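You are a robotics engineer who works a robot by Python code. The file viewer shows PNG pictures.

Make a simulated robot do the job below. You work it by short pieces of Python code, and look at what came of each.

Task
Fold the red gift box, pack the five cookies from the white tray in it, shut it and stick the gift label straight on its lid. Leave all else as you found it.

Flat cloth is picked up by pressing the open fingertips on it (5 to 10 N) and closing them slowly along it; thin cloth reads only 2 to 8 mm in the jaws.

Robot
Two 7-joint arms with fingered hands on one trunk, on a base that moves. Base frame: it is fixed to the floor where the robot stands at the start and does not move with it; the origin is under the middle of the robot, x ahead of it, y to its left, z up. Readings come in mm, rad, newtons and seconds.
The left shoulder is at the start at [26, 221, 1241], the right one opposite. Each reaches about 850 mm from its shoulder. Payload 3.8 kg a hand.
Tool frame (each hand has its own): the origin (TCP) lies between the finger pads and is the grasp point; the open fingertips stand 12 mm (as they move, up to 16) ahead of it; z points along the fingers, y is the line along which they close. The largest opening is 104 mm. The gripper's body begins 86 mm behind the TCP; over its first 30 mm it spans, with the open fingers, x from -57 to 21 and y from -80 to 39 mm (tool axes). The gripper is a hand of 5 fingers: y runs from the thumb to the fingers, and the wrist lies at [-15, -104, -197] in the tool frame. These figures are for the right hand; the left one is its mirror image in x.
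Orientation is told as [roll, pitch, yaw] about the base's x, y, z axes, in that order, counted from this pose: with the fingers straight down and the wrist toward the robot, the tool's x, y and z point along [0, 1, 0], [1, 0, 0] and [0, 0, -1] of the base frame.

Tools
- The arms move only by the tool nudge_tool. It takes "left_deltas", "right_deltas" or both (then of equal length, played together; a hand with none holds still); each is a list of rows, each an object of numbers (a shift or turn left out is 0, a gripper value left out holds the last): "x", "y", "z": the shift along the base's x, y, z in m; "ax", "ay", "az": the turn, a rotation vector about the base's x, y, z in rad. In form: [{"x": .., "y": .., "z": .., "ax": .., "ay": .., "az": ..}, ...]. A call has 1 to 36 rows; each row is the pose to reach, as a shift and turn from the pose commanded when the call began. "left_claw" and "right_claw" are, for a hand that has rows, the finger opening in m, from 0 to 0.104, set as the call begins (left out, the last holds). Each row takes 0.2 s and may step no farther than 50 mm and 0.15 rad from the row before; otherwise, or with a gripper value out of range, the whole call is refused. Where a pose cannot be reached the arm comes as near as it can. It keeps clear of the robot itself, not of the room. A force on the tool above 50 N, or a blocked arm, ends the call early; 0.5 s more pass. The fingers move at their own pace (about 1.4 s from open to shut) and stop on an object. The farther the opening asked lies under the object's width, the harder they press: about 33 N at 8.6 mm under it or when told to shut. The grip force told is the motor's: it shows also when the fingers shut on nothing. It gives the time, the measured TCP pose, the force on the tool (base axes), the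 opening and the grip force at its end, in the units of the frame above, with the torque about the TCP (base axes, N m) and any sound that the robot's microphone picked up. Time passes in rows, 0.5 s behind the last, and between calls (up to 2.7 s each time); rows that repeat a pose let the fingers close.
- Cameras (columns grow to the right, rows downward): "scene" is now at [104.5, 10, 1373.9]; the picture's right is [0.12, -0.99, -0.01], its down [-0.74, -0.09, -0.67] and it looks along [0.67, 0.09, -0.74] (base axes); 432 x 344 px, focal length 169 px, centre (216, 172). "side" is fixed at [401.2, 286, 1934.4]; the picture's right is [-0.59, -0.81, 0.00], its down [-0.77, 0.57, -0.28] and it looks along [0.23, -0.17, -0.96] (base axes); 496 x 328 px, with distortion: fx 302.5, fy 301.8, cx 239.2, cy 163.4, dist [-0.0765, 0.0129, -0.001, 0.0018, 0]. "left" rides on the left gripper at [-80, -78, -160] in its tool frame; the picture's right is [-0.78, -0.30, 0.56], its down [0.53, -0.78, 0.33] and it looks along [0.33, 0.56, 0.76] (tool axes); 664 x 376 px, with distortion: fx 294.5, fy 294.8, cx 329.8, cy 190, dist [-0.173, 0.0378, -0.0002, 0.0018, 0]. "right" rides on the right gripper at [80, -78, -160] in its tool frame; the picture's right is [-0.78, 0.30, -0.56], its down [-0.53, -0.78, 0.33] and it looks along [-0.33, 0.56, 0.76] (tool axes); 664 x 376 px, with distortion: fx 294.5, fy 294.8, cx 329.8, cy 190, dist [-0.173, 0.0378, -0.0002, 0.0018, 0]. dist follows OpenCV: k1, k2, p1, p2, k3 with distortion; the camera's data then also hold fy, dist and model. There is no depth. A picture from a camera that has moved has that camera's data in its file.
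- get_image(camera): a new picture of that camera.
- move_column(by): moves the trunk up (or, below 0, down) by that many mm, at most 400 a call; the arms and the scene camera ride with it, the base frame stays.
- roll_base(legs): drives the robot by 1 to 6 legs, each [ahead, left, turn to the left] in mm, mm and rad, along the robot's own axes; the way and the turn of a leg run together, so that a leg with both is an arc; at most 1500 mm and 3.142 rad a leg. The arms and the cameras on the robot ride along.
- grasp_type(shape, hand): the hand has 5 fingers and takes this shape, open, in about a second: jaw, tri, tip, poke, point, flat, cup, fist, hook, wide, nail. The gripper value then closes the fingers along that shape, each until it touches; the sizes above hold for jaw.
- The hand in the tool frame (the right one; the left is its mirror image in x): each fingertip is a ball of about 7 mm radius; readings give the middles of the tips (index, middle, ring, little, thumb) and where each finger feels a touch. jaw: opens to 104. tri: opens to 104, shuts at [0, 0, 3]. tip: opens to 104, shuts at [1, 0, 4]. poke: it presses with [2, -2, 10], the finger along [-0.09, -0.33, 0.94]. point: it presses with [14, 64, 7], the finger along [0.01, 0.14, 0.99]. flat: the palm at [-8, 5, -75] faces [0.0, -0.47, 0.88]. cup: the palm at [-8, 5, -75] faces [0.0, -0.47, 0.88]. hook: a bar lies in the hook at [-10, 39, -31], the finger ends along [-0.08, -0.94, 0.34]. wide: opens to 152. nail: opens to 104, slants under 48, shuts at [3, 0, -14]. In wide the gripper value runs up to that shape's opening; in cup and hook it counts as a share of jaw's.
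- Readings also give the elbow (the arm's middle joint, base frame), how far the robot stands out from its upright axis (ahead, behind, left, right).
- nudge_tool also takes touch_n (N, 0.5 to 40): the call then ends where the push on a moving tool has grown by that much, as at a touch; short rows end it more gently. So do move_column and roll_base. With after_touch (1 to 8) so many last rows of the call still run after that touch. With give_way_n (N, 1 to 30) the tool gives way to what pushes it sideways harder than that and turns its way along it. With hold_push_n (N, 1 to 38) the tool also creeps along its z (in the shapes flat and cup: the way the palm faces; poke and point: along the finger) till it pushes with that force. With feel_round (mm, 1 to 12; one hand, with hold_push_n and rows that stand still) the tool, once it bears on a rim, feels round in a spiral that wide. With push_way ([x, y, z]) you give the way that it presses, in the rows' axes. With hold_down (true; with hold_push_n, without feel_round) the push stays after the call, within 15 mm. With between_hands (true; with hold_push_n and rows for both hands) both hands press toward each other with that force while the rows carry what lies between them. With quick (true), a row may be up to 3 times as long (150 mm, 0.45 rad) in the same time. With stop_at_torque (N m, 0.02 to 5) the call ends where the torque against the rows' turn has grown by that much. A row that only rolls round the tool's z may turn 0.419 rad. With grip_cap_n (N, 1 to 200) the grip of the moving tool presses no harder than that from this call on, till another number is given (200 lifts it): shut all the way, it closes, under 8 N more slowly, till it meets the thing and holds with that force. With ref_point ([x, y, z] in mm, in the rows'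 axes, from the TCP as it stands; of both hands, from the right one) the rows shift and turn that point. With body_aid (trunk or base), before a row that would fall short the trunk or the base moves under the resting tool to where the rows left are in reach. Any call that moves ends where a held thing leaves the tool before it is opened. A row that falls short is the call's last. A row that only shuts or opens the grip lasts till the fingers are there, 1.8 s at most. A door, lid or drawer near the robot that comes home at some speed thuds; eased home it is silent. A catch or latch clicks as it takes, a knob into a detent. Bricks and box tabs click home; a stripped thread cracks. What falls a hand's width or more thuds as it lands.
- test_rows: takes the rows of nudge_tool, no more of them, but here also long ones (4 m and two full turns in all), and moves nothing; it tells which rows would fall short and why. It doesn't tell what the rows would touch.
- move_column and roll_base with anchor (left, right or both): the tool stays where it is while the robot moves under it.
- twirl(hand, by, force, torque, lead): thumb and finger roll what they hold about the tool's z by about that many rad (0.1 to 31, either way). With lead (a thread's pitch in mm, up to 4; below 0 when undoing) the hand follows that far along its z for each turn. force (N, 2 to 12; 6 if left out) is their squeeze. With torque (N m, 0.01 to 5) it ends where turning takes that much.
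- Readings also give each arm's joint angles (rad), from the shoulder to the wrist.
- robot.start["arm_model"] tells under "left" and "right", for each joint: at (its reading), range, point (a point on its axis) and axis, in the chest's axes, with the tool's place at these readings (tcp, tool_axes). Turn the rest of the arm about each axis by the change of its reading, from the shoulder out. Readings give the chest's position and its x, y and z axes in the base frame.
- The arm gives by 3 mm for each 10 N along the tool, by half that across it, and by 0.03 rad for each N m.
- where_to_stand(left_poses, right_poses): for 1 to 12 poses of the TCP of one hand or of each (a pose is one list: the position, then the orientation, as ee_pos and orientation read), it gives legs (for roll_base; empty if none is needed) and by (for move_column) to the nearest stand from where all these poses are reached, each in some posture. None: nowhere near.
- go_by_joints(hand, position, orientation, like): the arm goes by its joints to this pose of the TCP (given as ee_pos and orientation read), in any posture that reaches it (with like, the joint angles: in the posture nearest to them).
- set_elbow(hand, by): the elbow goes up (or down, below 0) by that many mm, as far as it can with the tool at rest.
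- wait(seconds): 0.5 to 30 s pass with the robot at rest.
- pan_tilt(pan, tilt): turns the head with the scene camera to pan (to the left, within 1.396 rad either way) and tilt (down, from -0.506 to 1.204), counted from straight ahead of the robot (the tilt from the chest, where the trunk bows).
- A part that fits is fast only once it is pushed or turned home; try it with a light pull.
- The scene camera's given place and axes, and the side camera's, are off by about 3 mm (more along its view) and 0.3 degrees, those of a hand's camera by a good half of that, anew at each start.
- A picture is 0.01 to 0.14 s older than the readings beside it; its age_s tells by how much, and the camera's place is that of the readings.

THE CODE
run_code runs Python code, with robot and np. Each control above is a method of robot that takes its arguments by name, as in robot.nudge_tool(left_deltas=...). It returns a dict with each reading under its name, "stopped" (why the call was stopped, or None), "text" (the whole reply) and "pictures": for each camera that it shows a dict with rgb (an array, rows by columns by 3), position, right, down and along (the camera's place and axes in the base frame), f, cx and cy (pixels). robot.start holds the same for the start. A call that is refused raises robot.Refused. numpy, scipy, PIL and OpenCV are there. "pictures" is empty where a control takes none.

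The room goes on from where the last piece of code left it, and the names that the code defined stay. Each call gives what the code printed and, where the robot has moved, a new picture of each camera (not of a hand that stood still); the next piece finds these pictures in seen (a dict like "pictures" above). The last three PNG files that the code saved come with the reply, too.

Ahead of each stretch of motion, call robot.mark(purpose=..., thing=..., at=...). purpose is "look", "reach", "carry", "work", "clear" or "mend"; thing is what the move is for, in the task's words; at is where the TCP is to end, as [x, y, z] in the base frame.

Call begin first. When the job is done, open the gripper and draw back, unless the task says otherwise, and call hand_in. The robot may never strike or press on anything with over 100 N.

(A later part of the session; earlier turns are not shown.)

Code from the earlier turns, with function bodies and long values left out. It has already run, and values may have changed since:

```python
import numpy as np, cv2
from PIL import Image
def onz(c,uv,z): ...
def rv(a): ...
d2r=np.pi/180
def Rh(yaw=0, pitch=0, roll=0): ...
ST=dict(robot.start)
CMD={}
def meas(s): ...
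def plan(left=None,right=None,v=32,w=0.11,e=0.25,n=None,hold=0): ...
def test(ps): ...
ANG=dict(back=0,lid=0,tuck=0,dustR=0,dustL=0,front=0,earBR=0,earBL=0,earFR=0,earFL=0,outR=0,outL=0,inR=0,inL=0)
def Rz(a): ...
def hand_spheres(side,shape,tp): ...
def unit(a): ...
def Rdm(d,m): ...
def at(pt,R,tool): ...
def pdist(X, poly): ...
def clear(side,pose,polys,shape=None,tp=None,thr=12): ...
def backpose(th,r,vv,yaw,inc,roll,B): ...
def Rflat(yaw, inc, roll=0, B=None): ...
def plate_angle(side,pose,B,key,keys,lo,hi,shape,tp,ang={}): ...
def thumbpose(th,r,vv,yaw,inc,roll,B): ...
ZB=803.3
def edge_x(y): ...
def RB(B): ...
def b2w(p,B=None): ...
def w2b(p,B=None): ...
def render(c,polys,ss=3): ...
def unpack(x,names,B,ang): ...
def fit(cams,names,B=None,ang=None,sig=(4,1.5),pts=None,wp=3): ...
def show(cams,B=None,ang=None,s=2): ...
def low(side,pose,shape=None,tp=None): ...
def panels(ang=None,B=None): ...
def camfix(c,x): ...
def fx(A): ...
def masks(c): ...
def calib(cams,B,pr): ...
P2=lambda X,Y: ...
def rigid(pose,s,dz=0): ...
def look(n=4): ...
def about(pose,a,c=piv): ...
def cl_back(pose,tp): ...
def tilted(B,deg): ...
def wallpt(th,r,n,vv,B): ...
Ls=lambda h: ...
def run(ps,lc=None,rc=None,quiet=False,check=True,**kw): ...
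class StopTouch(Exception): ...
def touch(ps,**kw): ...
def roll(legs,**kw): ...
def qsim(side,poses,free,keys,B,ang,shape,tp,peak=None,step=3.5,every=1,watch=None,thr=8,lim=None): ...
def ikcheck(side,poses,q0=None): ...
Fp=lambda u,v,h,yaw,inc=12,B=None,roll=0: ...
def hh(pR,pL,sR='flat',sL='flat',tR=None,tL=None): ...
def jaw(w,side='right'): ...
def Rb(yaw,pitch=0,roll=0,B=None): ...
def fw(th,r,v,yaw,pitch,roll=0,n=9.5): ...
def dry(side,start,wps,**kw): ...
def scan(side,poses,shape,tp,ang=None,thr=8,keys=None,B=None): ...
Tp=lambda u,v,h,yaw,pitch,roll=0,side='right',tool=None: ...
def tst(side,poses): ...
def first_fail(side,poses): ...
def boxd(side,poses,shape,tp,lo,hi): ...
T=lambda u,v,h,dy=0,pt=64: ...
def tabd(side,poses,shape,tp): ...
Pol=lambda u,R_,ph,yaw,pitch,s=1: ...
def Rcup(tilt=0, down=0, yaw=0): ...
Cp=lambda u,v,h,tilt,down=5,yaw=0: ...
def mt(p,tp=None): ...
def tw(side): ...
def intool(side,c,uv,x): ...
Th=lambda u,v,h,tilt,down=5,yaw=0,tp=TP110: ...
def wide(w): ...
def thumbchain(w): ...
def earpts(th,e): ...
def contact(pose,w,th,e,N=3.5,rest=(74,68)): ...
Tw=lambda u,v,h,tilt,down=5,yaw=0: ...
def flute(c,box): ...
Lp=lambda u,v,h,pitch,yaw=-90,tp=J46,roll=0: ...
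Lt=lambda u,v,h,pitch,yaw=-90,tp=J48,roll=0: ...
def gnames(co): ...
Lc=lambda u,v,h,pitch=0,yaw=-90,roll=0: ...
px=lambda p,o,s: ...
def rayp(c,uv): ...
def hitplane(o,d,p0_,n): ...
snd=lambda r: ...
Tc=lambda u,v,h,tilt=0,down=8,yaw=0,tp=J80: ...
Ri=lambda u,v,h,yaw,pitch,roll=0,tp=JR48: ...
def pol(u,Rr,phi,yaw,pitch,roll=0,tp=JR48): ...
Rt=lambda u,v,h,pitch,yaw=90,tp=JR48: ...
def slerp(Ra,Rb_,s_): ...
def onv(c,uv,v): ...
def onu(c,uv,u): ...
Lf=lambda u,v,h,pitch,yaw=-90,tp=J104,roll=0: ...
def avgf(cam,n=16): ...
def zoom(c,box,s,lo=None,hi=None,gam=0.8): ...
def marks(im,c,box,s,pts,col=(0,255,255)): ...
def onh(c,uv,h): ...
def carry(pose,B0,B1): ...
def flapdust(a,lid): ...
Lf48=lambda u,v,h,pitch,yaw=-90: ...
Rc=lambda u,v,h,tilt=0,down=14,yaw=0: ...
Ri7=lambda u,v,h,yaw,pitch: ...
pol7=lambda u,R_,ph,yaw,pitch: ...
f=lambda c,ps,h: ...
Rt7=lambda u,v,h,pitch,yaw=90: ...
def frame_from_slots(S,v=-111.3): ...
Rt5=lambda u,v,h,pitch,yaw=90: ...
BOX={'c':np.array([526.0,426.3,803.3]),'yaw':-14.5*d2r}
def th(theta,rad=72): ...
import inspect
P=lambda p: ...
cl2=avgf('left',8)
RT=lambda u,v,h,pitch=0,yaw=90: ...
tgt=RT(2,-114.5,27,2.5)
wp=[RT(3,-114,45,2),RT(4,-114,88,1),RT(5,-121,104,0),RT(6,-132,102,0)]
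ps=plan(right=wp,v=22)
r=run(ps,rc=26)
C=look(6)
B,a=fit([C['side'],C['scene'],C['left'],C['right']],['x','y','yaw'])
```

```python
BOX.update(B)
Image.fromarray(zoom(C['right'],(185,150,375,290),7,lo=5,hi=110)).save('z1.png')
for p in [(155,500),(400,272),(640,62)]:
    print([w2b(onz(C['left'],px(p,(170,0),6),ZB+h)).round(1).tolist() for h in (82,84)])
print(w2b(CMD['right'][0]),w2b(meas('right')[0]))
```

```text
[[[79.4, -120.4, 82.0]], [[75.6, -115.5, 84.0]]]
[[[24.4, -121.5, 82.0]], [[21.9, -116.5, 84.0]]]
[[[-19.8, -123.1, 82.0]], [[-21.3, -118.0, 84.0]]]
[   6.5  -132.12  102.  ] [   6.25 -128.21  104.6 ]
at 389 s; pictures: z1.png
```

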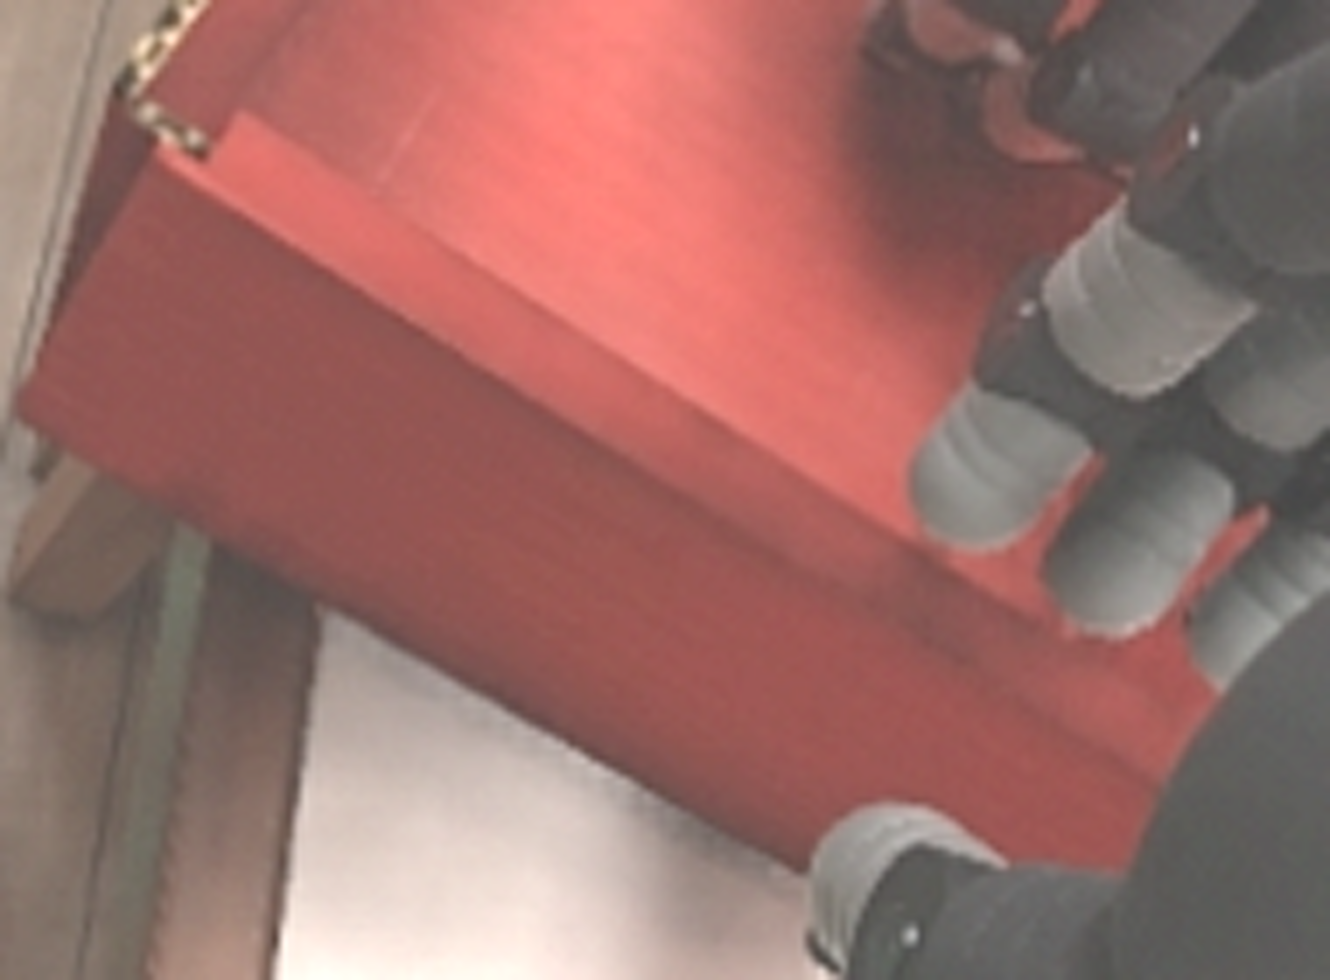

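```python
for nm,pts in [('inner edge',[(240,112),(600,348),(1000,598)]),('outer edge',[(160,158),(500,372),(900,620),(1150,778)])]:
    for p in pts: print(nm,[w2b(onz(C['right'],px(p,(185,150),7),ZB+h)).round(1).tolist() for h in (82,84)])
for p in [(20,412),(320,605),(805,875)]: print('bottom',w2b(onz(C['right'],px(p,(185,150),7),ZB+0)).round(1))
```

```text
inner edge [[[-76.2, -108.3, 82.0]], [[-76.2, -109.4, 84.0]]]
inner edge [[[-34.0, -108.6, 82.0]], [[-34.4, -109.6, 84.0]]]
inner edge [[[18.0, -108.2, 82.0]], [[17.0, -109.3, 84.0]]]
outer edge [[[-80.0, -117.1, 82.0]], [[-79.9, -118.1, 84.0]]]
outer edge [[[-41.8, -116.8, 82.0]], [[-42.1, -117.8, 84.0]]]
outer edge [[[7.8, -116.8, 82.0]], [[6.9, -117.8, 84.0]]]
outer edge [[[43.1, -117.5, 82.0]], [[41.9, -118.5, 84.0]]]
bottom [[ -79.6 -117.1    0. ]]
bottom [[ -34.1 -118.8    0. ]]
bottom [[  44.7 -118.4    0. ]]
at 389 s; pictures: none, as the robot has not moved
```

```python
tgt=RT(7,-133.6,95,0)
robot.mark(purpose='work',thing='red gift box',at=RT(7,-133.6,92,0)[0].tolist())
r=run(plan(right=[tgt],n=2,e=0))
r=run({'right':[CMD['right']]*6},hold_push_n=17)
print(snd(r),tw('right'),w2b(meas('right')[0]))
```

```text
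t 390.3 stopped: None
  right pos [514.9 360.  902.1] rpy [-0.002, -0.005, 1.272] F [-0.7, 0.6, 0.3] M [0.02, 0.01, -0.02] w 27.6 g 0.0 cmd-meas [ 0.6  -2.96 -3.8 ]
   | left_still pressing with: 12
   | left_touch: [[-10.0, 27.5, 11.6], -, -, -, [-4.1, -30.2, 12.0]]
   | right joints allow a turn about the tool's z of: [2.269, -2.967]
t 392.1 stopped: None
  right pos [517.  361.1 896.9] rpy [-0.01, -0.024, 1.269] F [-0.8, -0.7, 18.4] M [0.26, -0.13, 0.0] w 26.0 g 0.1 cmd-meas [0. 0. 0.]
   | left_mean force: [0.9, -0.59, 11.2]
   | left_still pressing with: 12
   | left_touch: [[-9.9, 29.1, 12.2], -, -, -, [-3.0, -33.2, 11.8]]
   | right_mean force: [-0.18, 0.04, 13.34]
   | right_touch: [[6.0, 18.5, 11.6], [-6.9, 15.5, 11.0], -, -, -]
   | right joints allow a turn about the tool's z of: [2.269, -2.967]
   | heard: click, click
['heard: click, click'] [[1.3, -110.5, 82.4], [14.2, -113.5, 83.0], None, None, None] [   7.21 -129.27   93.6 ]
at 392 s; pictures: scene, right, side
```

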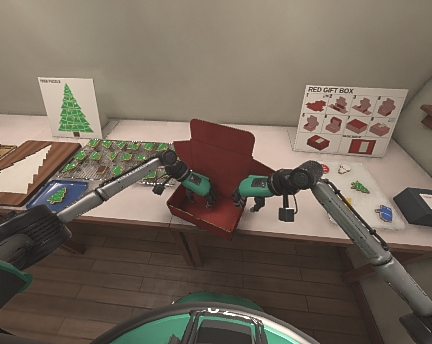

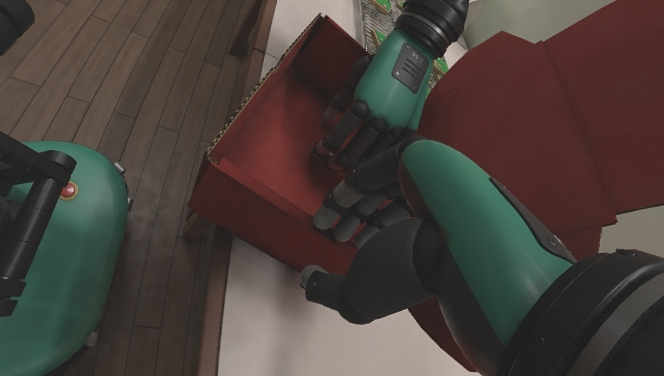

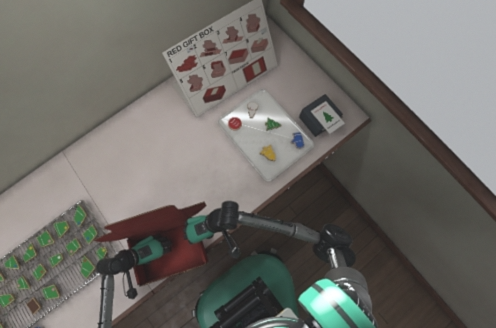

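```python
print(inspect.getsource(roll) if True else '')
for k in ST:
    if 'robot' in k or 'base' in k or 'chest' in k or 'stands' in k or 'trunk' in k or 'head' in k or 'shoulder' in k: print(k,ST[k])
print(r['text'])
C=look(8)
Image.fromarray(cv2.resize(C['scene']['rgb'],None,fx=3.5,fy=3.5,interpolation=cv2.INTER_CUBIC)).save('z1.png')
Image.fromarray(zoom(C['side'],(150,0,390,200),6,lo=20,hi=200,gam=1)).save('z2.png')
```

```text
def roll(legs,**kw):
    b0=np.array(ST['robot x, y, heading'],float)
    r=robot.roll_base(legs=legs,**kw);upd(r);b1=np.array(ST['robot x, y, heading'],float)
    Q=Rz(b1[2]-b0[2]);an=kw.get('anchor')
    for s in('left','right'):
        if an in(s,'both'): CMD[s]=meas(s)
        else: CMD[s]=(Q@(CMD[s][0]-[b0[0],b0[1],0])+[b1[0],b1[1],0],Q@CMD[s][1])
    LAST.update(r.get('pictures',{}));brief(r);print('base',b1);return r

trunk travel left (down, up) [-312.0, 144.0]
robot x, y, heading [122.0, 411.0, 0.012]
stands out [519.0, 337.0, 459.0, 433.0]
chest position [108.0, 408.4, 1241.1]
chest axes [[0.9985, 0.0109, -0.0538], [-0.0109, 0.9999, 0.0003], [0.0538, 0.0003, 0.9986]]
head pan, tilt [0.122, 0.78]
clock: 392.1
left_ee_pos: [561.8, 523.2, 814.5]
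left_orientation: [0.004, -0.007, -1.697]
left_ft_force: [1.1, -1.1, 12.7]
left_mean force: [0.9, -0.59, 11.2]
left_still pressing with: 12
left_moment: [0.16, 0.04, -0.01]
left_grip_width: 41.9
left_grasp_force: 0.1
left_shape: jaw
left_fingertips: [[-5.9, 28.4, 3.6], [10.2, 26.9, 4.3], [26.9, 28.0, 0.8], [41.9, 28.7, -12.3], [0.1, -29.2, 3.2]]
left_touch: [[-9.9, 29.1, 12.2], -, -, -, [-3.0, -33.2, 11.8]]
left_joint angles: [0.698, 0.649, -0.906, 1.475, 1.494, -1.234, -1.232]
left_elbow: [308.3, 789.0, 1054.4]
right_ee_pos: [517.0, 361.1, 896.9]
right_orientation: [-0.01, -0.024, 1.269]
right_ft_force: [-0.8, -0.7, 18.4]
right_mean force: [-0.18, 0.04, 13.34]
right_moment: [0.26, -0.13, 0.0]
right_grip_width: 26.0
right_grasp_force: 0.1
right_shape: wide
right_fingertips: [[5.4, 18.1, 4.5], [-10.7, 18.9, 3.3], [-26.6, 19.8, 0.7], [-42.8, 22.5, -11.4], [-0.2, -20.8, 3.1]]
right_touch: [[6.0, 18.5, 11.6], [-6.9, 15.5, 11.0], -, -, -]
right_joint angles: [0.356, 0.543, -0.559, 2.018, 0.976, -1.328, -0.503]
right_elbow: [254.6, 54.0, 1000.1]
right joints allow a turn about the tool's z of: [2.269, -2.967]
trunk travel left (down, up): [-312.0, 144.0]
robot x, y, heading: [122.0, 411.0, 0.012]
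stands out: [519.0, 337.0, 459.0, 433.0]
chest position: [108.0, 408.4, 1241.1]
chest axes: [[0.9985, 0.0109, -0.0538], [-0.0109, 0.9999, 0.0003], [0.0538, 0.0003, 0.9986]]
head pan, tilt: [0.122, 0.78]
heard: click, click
at 392 s; pictures: z1.png, z2.png
```

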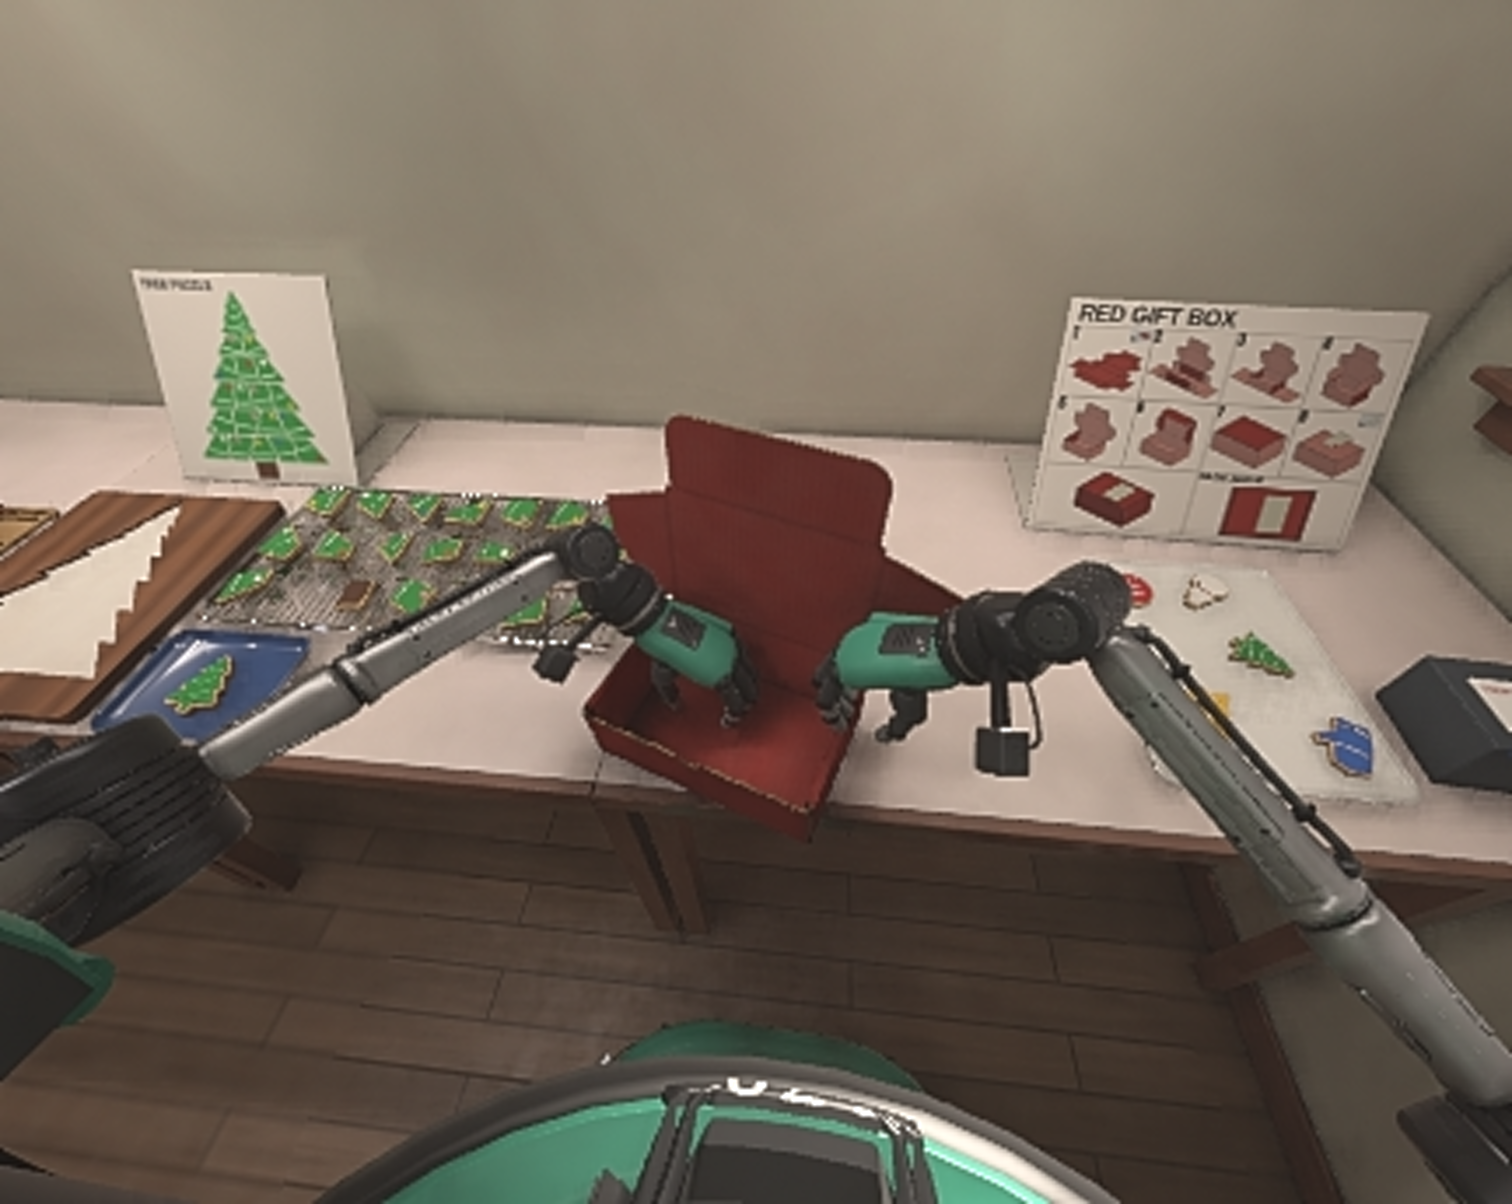

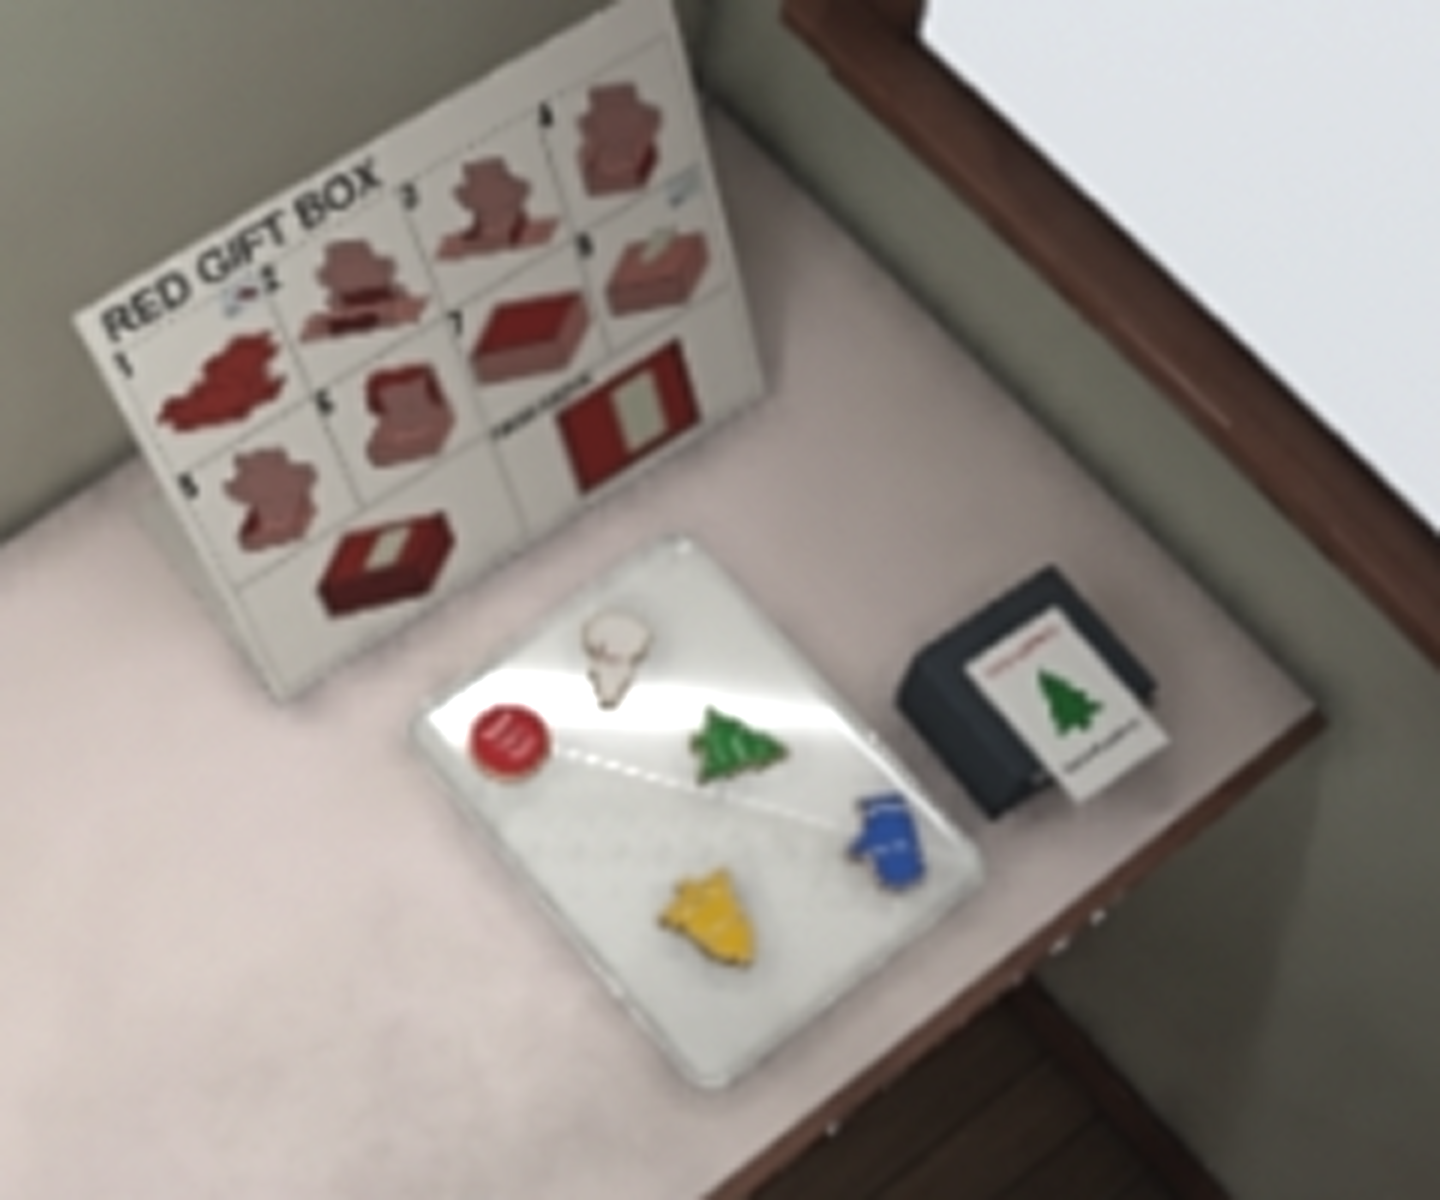

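```python
def Rd(al,down=0,side='right',phi=0,B=None):
    # hand horizontal; al=0 points inward along v, 90 points to the back (+u); down tips the fingers down; phi rides with the lid
    a=al*d2r;sg=1 if side=='right' else -1
    z=np.array([np.sin(a),sg*np.cos(a),0]);y=np.array([np.cos(a),-sg*np.sin(a),0])
    d=down*d2r;z=z*np.cos(d)+np.array([0,0,-np.sin(d)])
    R=np.array([np.cross(y,z),y,z]).T
    return RB(B or BOX)@rv([0,-phi*d2r,0])@R
def lidp(s,d,v,phi,u0=80,h0=82):
    f=phi*d2r;return np.array([u0-s*np.sin(f)-d*np.cos(f),v,h0+s*np.cos(f)-d*np.sin(f)])
def vt(side,poses,shift): return tst(side,[(p[0]-np.array([*shift,0]),p[1]) for p in poses])
for bx,basex in [(640,200),(640,170),(610,170)]:
    Bv={'c':np.array([bx,245,ZB]),'yaw':0};sh=(basex-122,240-411)
    print('box',bx,'base',basex)
    W=lambda p:b2w(p,Bv)
    print(' T',vt('right',[(W([80,-30,340]),Rh(10,0)),(W([75,-30,296]),Rh(10,10)),(W([50,-30,260]),Rh(10,40)),(W([45,-30,195]),Rh(10,78))],sh))
    for dn in (0,20,35):
        pr=[(W([82,-220,200]),Rd(0,dn,B=Bv)),(W([82,-160,185]),Rd(0,dn,B=Bv)),(W([55,-150,185]),Rd(45,dn,B=Bv)),(W([27,-106,185]),Rd(65,dn,B=Bv)),(W(lidp(105,55,-104,45)),Rd(65,dn,phi=-0,B=Bv))]
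        print(' D',dn,vt('right',pr,sh))
    for nm,c in [('red',(826,10)),('snow',(833,-87)),('mit',(612,-152))]:
        print(' ',nm,[vt('right',[(np.array([*c,900.]),Rh(y_,0)),(np.array([*c,815.]),Rh(y_,0))],sh)=='ok' for y_ in(-45,0,45,90,120)])
    print('  in box',[vt('right',[(W([10,40,150]),Rh(y_,0)),(W([10,40,12]),Rh(y_,0))],sh)=='ok' for y_ in(0,45,90)])
```

```text
box 640 base 200
 T ok
 D 0 ok
 D 20 ok
 D 35 ok
  red [True, True, True, False, False]
  snow [True, True, True, False, False]
  mit [True, True, True, True, True]
  in box [True, True, True]
box 640 base 170
 T ok
 D 0 ok
 D 20 ok
 D 35 ok
  red [True, True, True, False, False]
  snow [True, True, False, False, False]
  mit [True, True, True, True, True]
  in box [True, True, True]
box 610 base 170
 T ok
 D 0 ok
 D 20 ok
 D 35 ok
  red [True, True, True, False, False]
  snow [True, True, False, False, False]
  mit [True, True, True, True, True]
  in box [True, True, True]
at 392 s; pictures: scene, side
```

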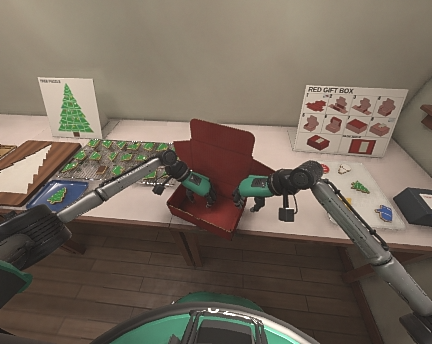

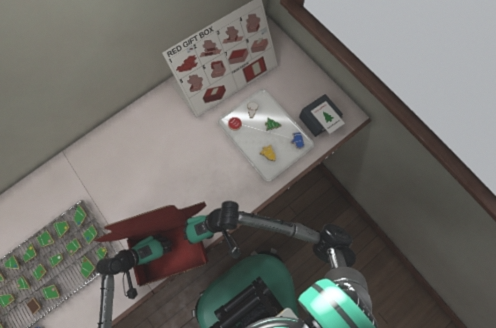

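```python
for s_,dz in(('right',5),('left',3.5)):
    p,R_=meas(s_);CMD[s_]=(p+R_[:,2]*dz,R_)
wR=[RT(6,-127,101,0),RT(4,-114,98,0),RT(2,-113,58,0)]
wL=[Lc(2,52,60,0,-80),Lc(-8,62,115,0,-80),(np.array([497,606,945.]),Rh(-80,0))]
ps=plan(left=wL,right=wR,v=30)
robot.mark(purpose='reach',thing='red gift box',at=wR[-1][0].tolist())
for p in ps['right']: print(mt(p,jaw(28))[[0,4]].round().tolist())
r=run(ps,rc=30)
r=run({'right':[CMD['right']]},rc=0,grip_cap_n=20)
print(tw('right'),snd(r))
C=look(4)
B,a=fit([C['side'],C['scene'],C['left'],C['right']],['x','y','yaw'])
show(C,B,a)
```

```text
[[1.0, -108.0, 92.0], [7.0, -151.0, 92.0]]
[[-0.0, -106.0, 97.0], [6.0, -149.0, 98.0]]
[[-2.0, -95.0, 95.0], [4.0, -138.0, 96.0]]
[[-2.0, -92.0, 91.0], [4.0, -136.0, 92.0]]
[[-2.0, -92.0, 84.0], [4.0, -135.0, 84.0]]
[[-3.0, -92.0, 73.0], [3.0, -135.0, 74.0]]
[[-4.0, -92.0, 62.0], [2.0, -135.0, 62.0]]
[[-4.0, -92.0, 54.0], [2.0, -135.0, 55.0]]
t 394.3 stopped: stopped in row 8 (right hand): the force on the tool passed its limit at 52 N (the readings are from after the stop); the commanded pose is now the measured one
  left pos [522.9 587.4 935.6] rpy [-0.003, 0.012, -1.472] F [1.0, -0.2, 0.1] M [0.02, 0.02, -0.03] w 41.6 g 0.1 cmd-meas [0. 0. 0.]
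  right pos [527.2 382.8 890.4] rpy [-0.004, -0.034, 1.254] F [-0.3, -0.5, 0.5] M [0.03, 0.04, 0.0] w 31.0 g 0.0 cmd-meas [0. 0. 0.]
   | left joints allow a turn about the tool's z of: [2.618, -2.094]
   | right joints allow a turn about the tool's z of: [2.269, -2.967]
   | stops so far: 1, the hardest at 52 N
   | stopped in row 8 (right hand): the force on the tool passed its limit at 52 N (the readings are from after the stop); the commanded pose is now the measured one
Traceback (most recent call last):
  File "code257", line 8, in <module>
    r=run(ps,rc=30)
  File "code55", line 18, in run
    if bad: brief(r,list(ps));raise RuntimeError('stopped') if not('touch_n' in kw) else StopTouch()
                              ^^^^^^^^^^^^^^^^^^^^^^^^^^^^^^^^^^^^^^^^^^^^^^^^^^^^^^^^^^^^^^^^^^^^^^
RuntimeError: stopped
at 394 s; hardest force stop 52 N; pictures: scene, right, left, side
```

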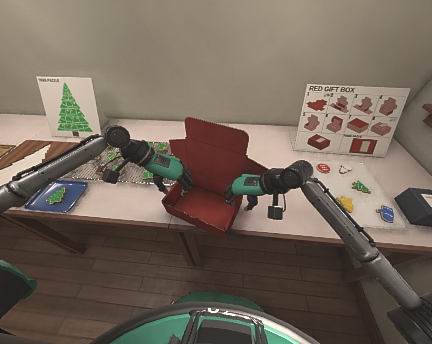

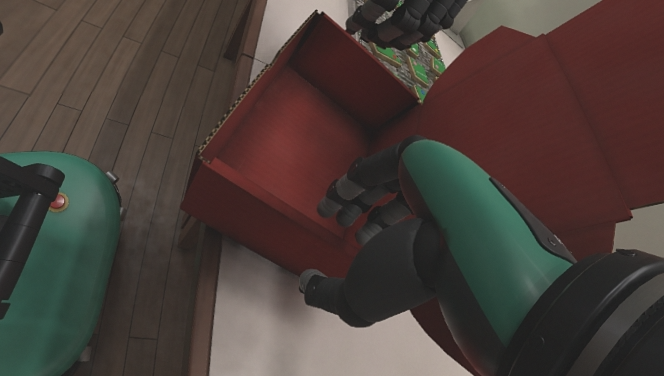

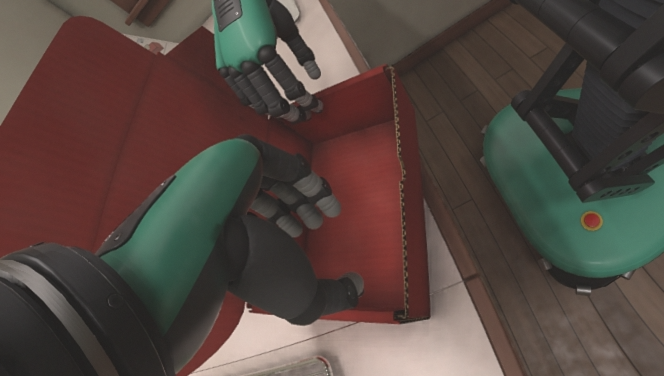

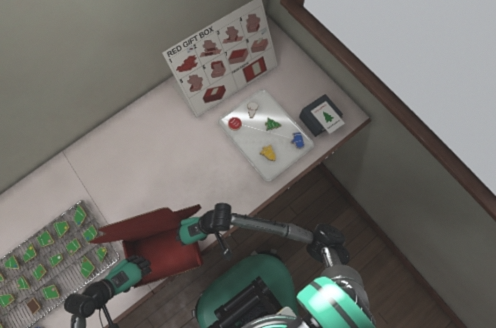

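```python
C=look(6)
B,a=fit([C['side'],C['scene'],C['left'],C['right']],['x','y','yaw','lid','outR','front'],B={'c':BOX['c']+[4,14,0],'yaw':BOX['yaw']})
show(C,B,a)
print(w2b(meas('right')[0],B),np.round([w2b(meas('right')[0]+meas('right')[1]@np.array(t),B) for t in ST['right_fingertips']],1))
print(np.round([w2b(meas('left')[0]+meas('left')[1]@np.array(t),B) for t in ST['left_fingertips']],1))
```

```text
{'x': 554.2, 'y': 504.5, 'yaw': -18.3, 'lid': -3.8, 'outR': 88.3, 'front': 86.5}
[  12.5  -124.04   87.1 ] [[   6.   -95.8   82.3]
 [  23.5  -91.7   80.8]
 [  40.3  -99.9   87.2]
 [  54.2  -99.6  100. ]
 [  12.2 -147.7   83.2]]
[[-50.7  42.4 128.1]
 [-35.5  48.5 127.6]
 [-19.8  54.2 131.1]
 [ -5.7  59.5 144.1]
 [-67.   94.7 129.2]]
at 394 s; pictures: left_o.png, right_o.png, fixed_o.png
```

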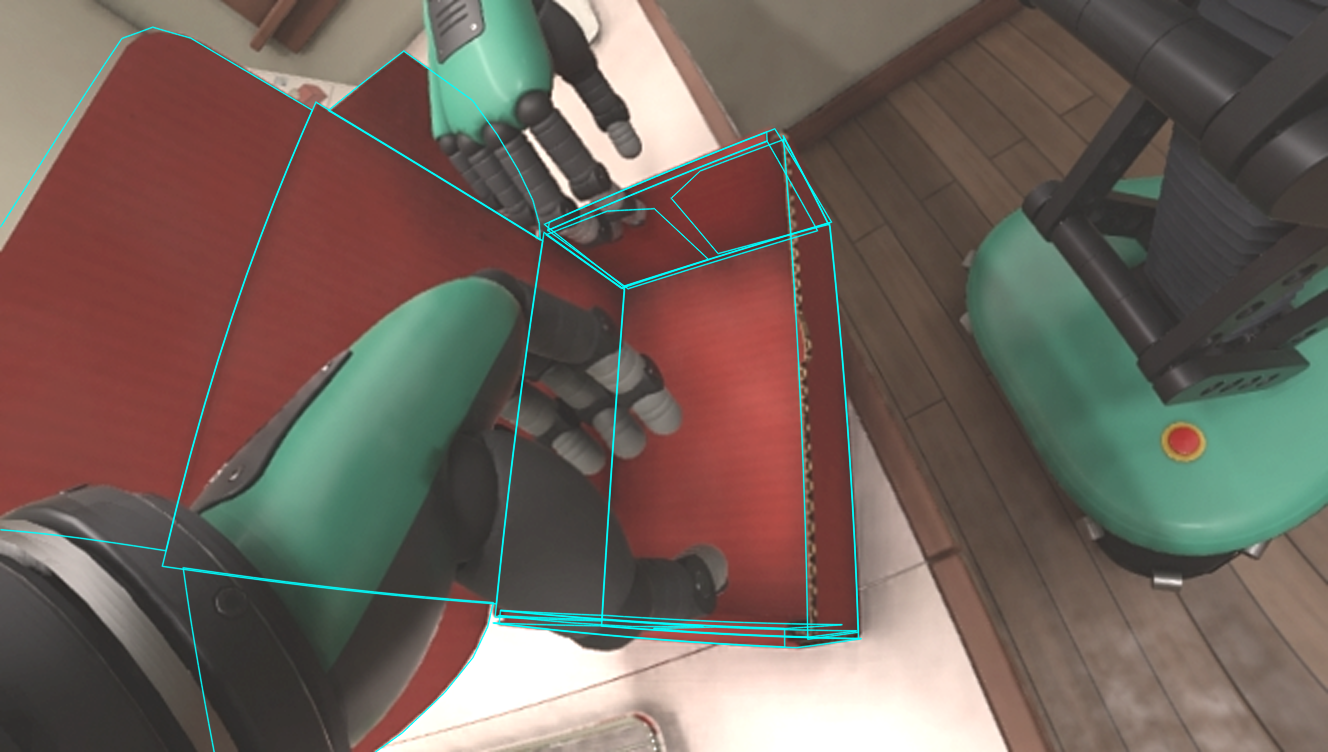

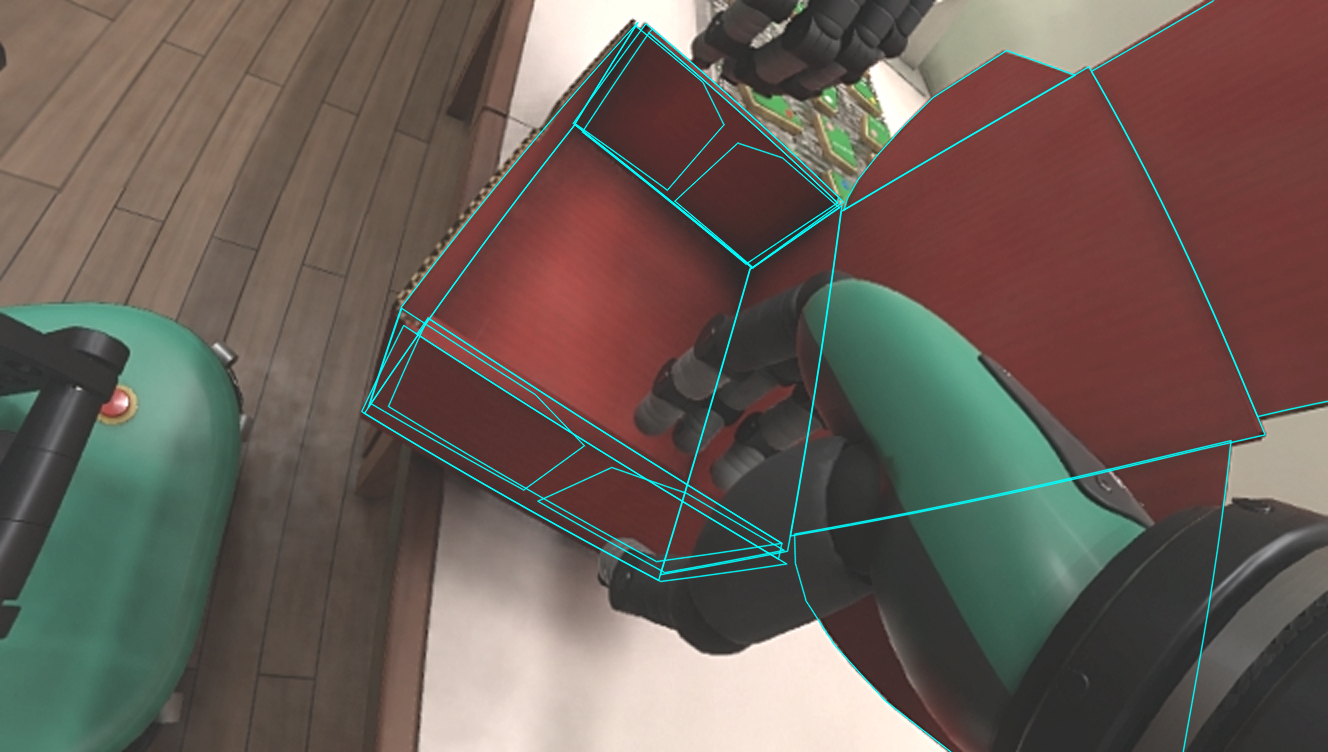

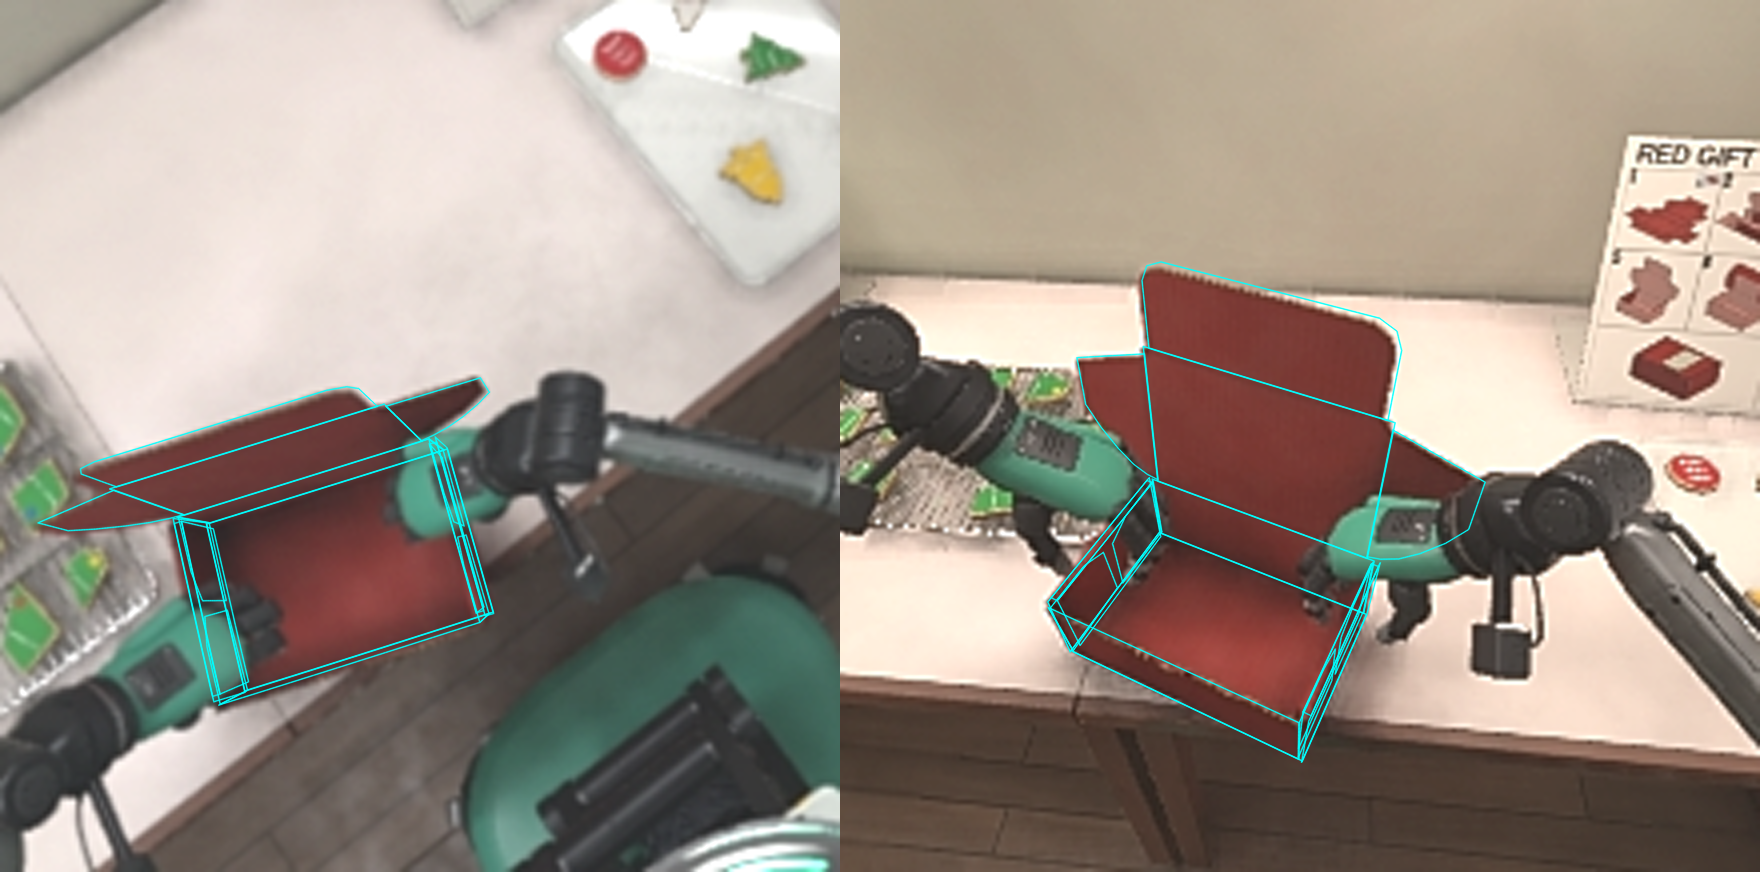

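```python
BOX.update(B);ANG.update(lid=-3.5,front=86.5)
for s_ in('left','right'): CMD[s_]=meas(s_)
ps={'right':[RT(8,-116,88,0),RT(5,-113.5,85,0),RT(3,-113.5,72,0),RT(3,-113.5,62,0),RT(3,-113.5,58,0)]}
robot.mark(purpose='mend',thing='red gift box',at=ps['right'][-1][0].tolist())
r=run(ps)
r=run({'right':[CMD['right']]},rc=0,grip_cap_n=20)
print(tw('right'),snd(r),ST['right_fingertips'])
C=look(4)
B,a=fit([C['side'],C['scene'],C['left'],C['right']],['x','y','yaw'])
```

```text
t 396.5 stopped: None
  right pos [515.5 395.3 866.8] rpy [-0.004, 0.0, 1.256] F [-0.8, -0.2, 0.8] M [-0.01, -0.03, -0.01] w 33.2 g 0.1 cmd-meas [ 5.98  0.49 -5.5 ]
   | right joints allow a turn about the tool's z of: [1.92, -2.967]
   | stops so far: 1, the hardest at 52 N
t 398.2 stopped: None
  right pos [515.6 395.4 866.6] rpy [-0.004, 0.0, 1.256] F [0.2, 0.4, 1.2] M [-0.03, 0.03, 0.0] w 7.6 g 20.0 cmd-meas [ 5.88  0.39 -5.3 ]
   | left_mean force: [-0.11, 0.26, -0.01]
   | right_mean force: [0.15, 0.21, 0.45]
   | right_touch: [[5.9, 2.0, 3.5], -, -, [-41.8, 1.5, -11.6], [-0.3, -9.0, 3.4]]
   | right joints allow a turn about the tool's z of: [1.92, -2.967]
   | stops so far: 1, the hardest at 52 N
[[-8.4, -113.7, 59.8], None, None, [39.3, -114.0, 75.1], [-2.1, -124.7, 59.9]] [] [[6.2, 7.2, 4.6], [-10.9, 7.8, 4.1], [-27.2, 10.4, 0.5], [-41.3, 5.1, -11.8], [0.5, -14.5, 2.4]]
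{'x': 553.6, 'y': 501.3, 'yaw': -18.7}
at 398 s; pictures: scene, right, left, side
```

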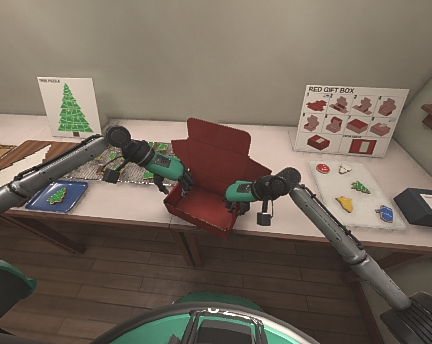

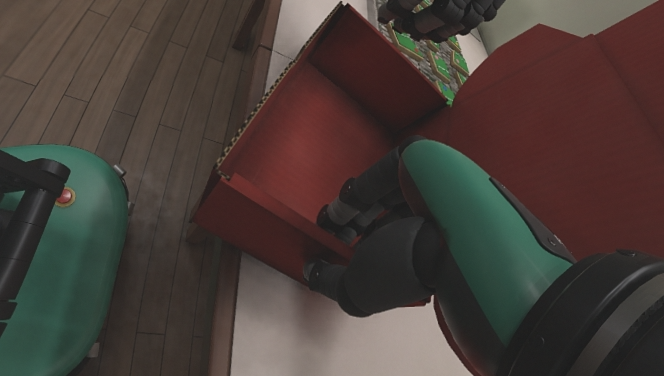

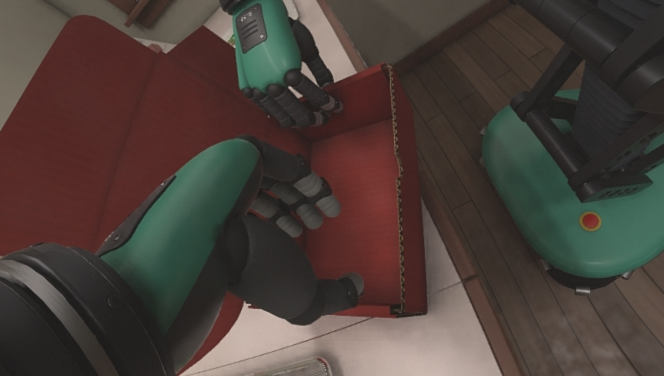

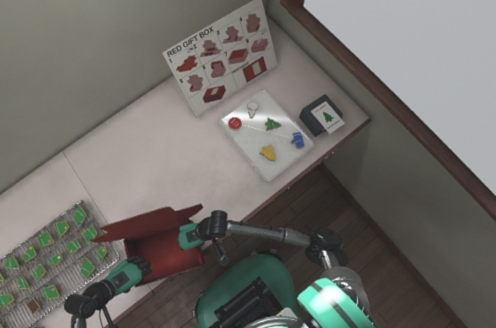

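```python
BOX.update(B);CMD['right']=meas('right')
B1={'c':np.array([557,416,ZB]),'yaw':0.012+1*d2r}
Bm={'c':(BOX['c']+B1['c'])/2+[4,0,0],'yaw':(BOX['yaw']+B1['yaw'])/2}
wp=[carry(CMD['right'],BOX,Bm),carry(CMD['right'],BOX,B1)]
ps=plan(right=wp,v=18,w=0.06)
robot.mark(purpose='carry',thing='red gift box',at=(wp[-1][0]+[78,-171,0]).tolist())
r=run(ps)
C=look(4)
B,a=fit([C['side'],C['scene'],C['left'],C['right']],['x','y','yaw'],B=B1)
show(C,B,a)
```

```text
t 400.3 stopped: None
  right pos [559.4 303.6 865.2] rpy [-0.004, -0.003, 1.608] F [-0.6, 1.1, 3.2] M [0.05, 0.0, 0.0] w 5.1 g 20.2 cmd-meas [-1.05 -0.1   1.4 ]
   | right_touch: [[9.2, 3.8, 3.5], [-10.5, 2.5, 2.5], [-26.5, 0.9, -1.1], [-40.9, 0.4, -12.9], [1.3, -7.1, 1.9]]
   | right joints allow a turn about the tool's z of: [2.967, -2.443]
   | stops so far: 1, the hardest at 52 N
{'x': 565.0, 'y': 415.6, 'yaw': -2.2}
at 400 s; pictures: scene, right, side, left_o.png, right_o.png, fixed_o.png
```

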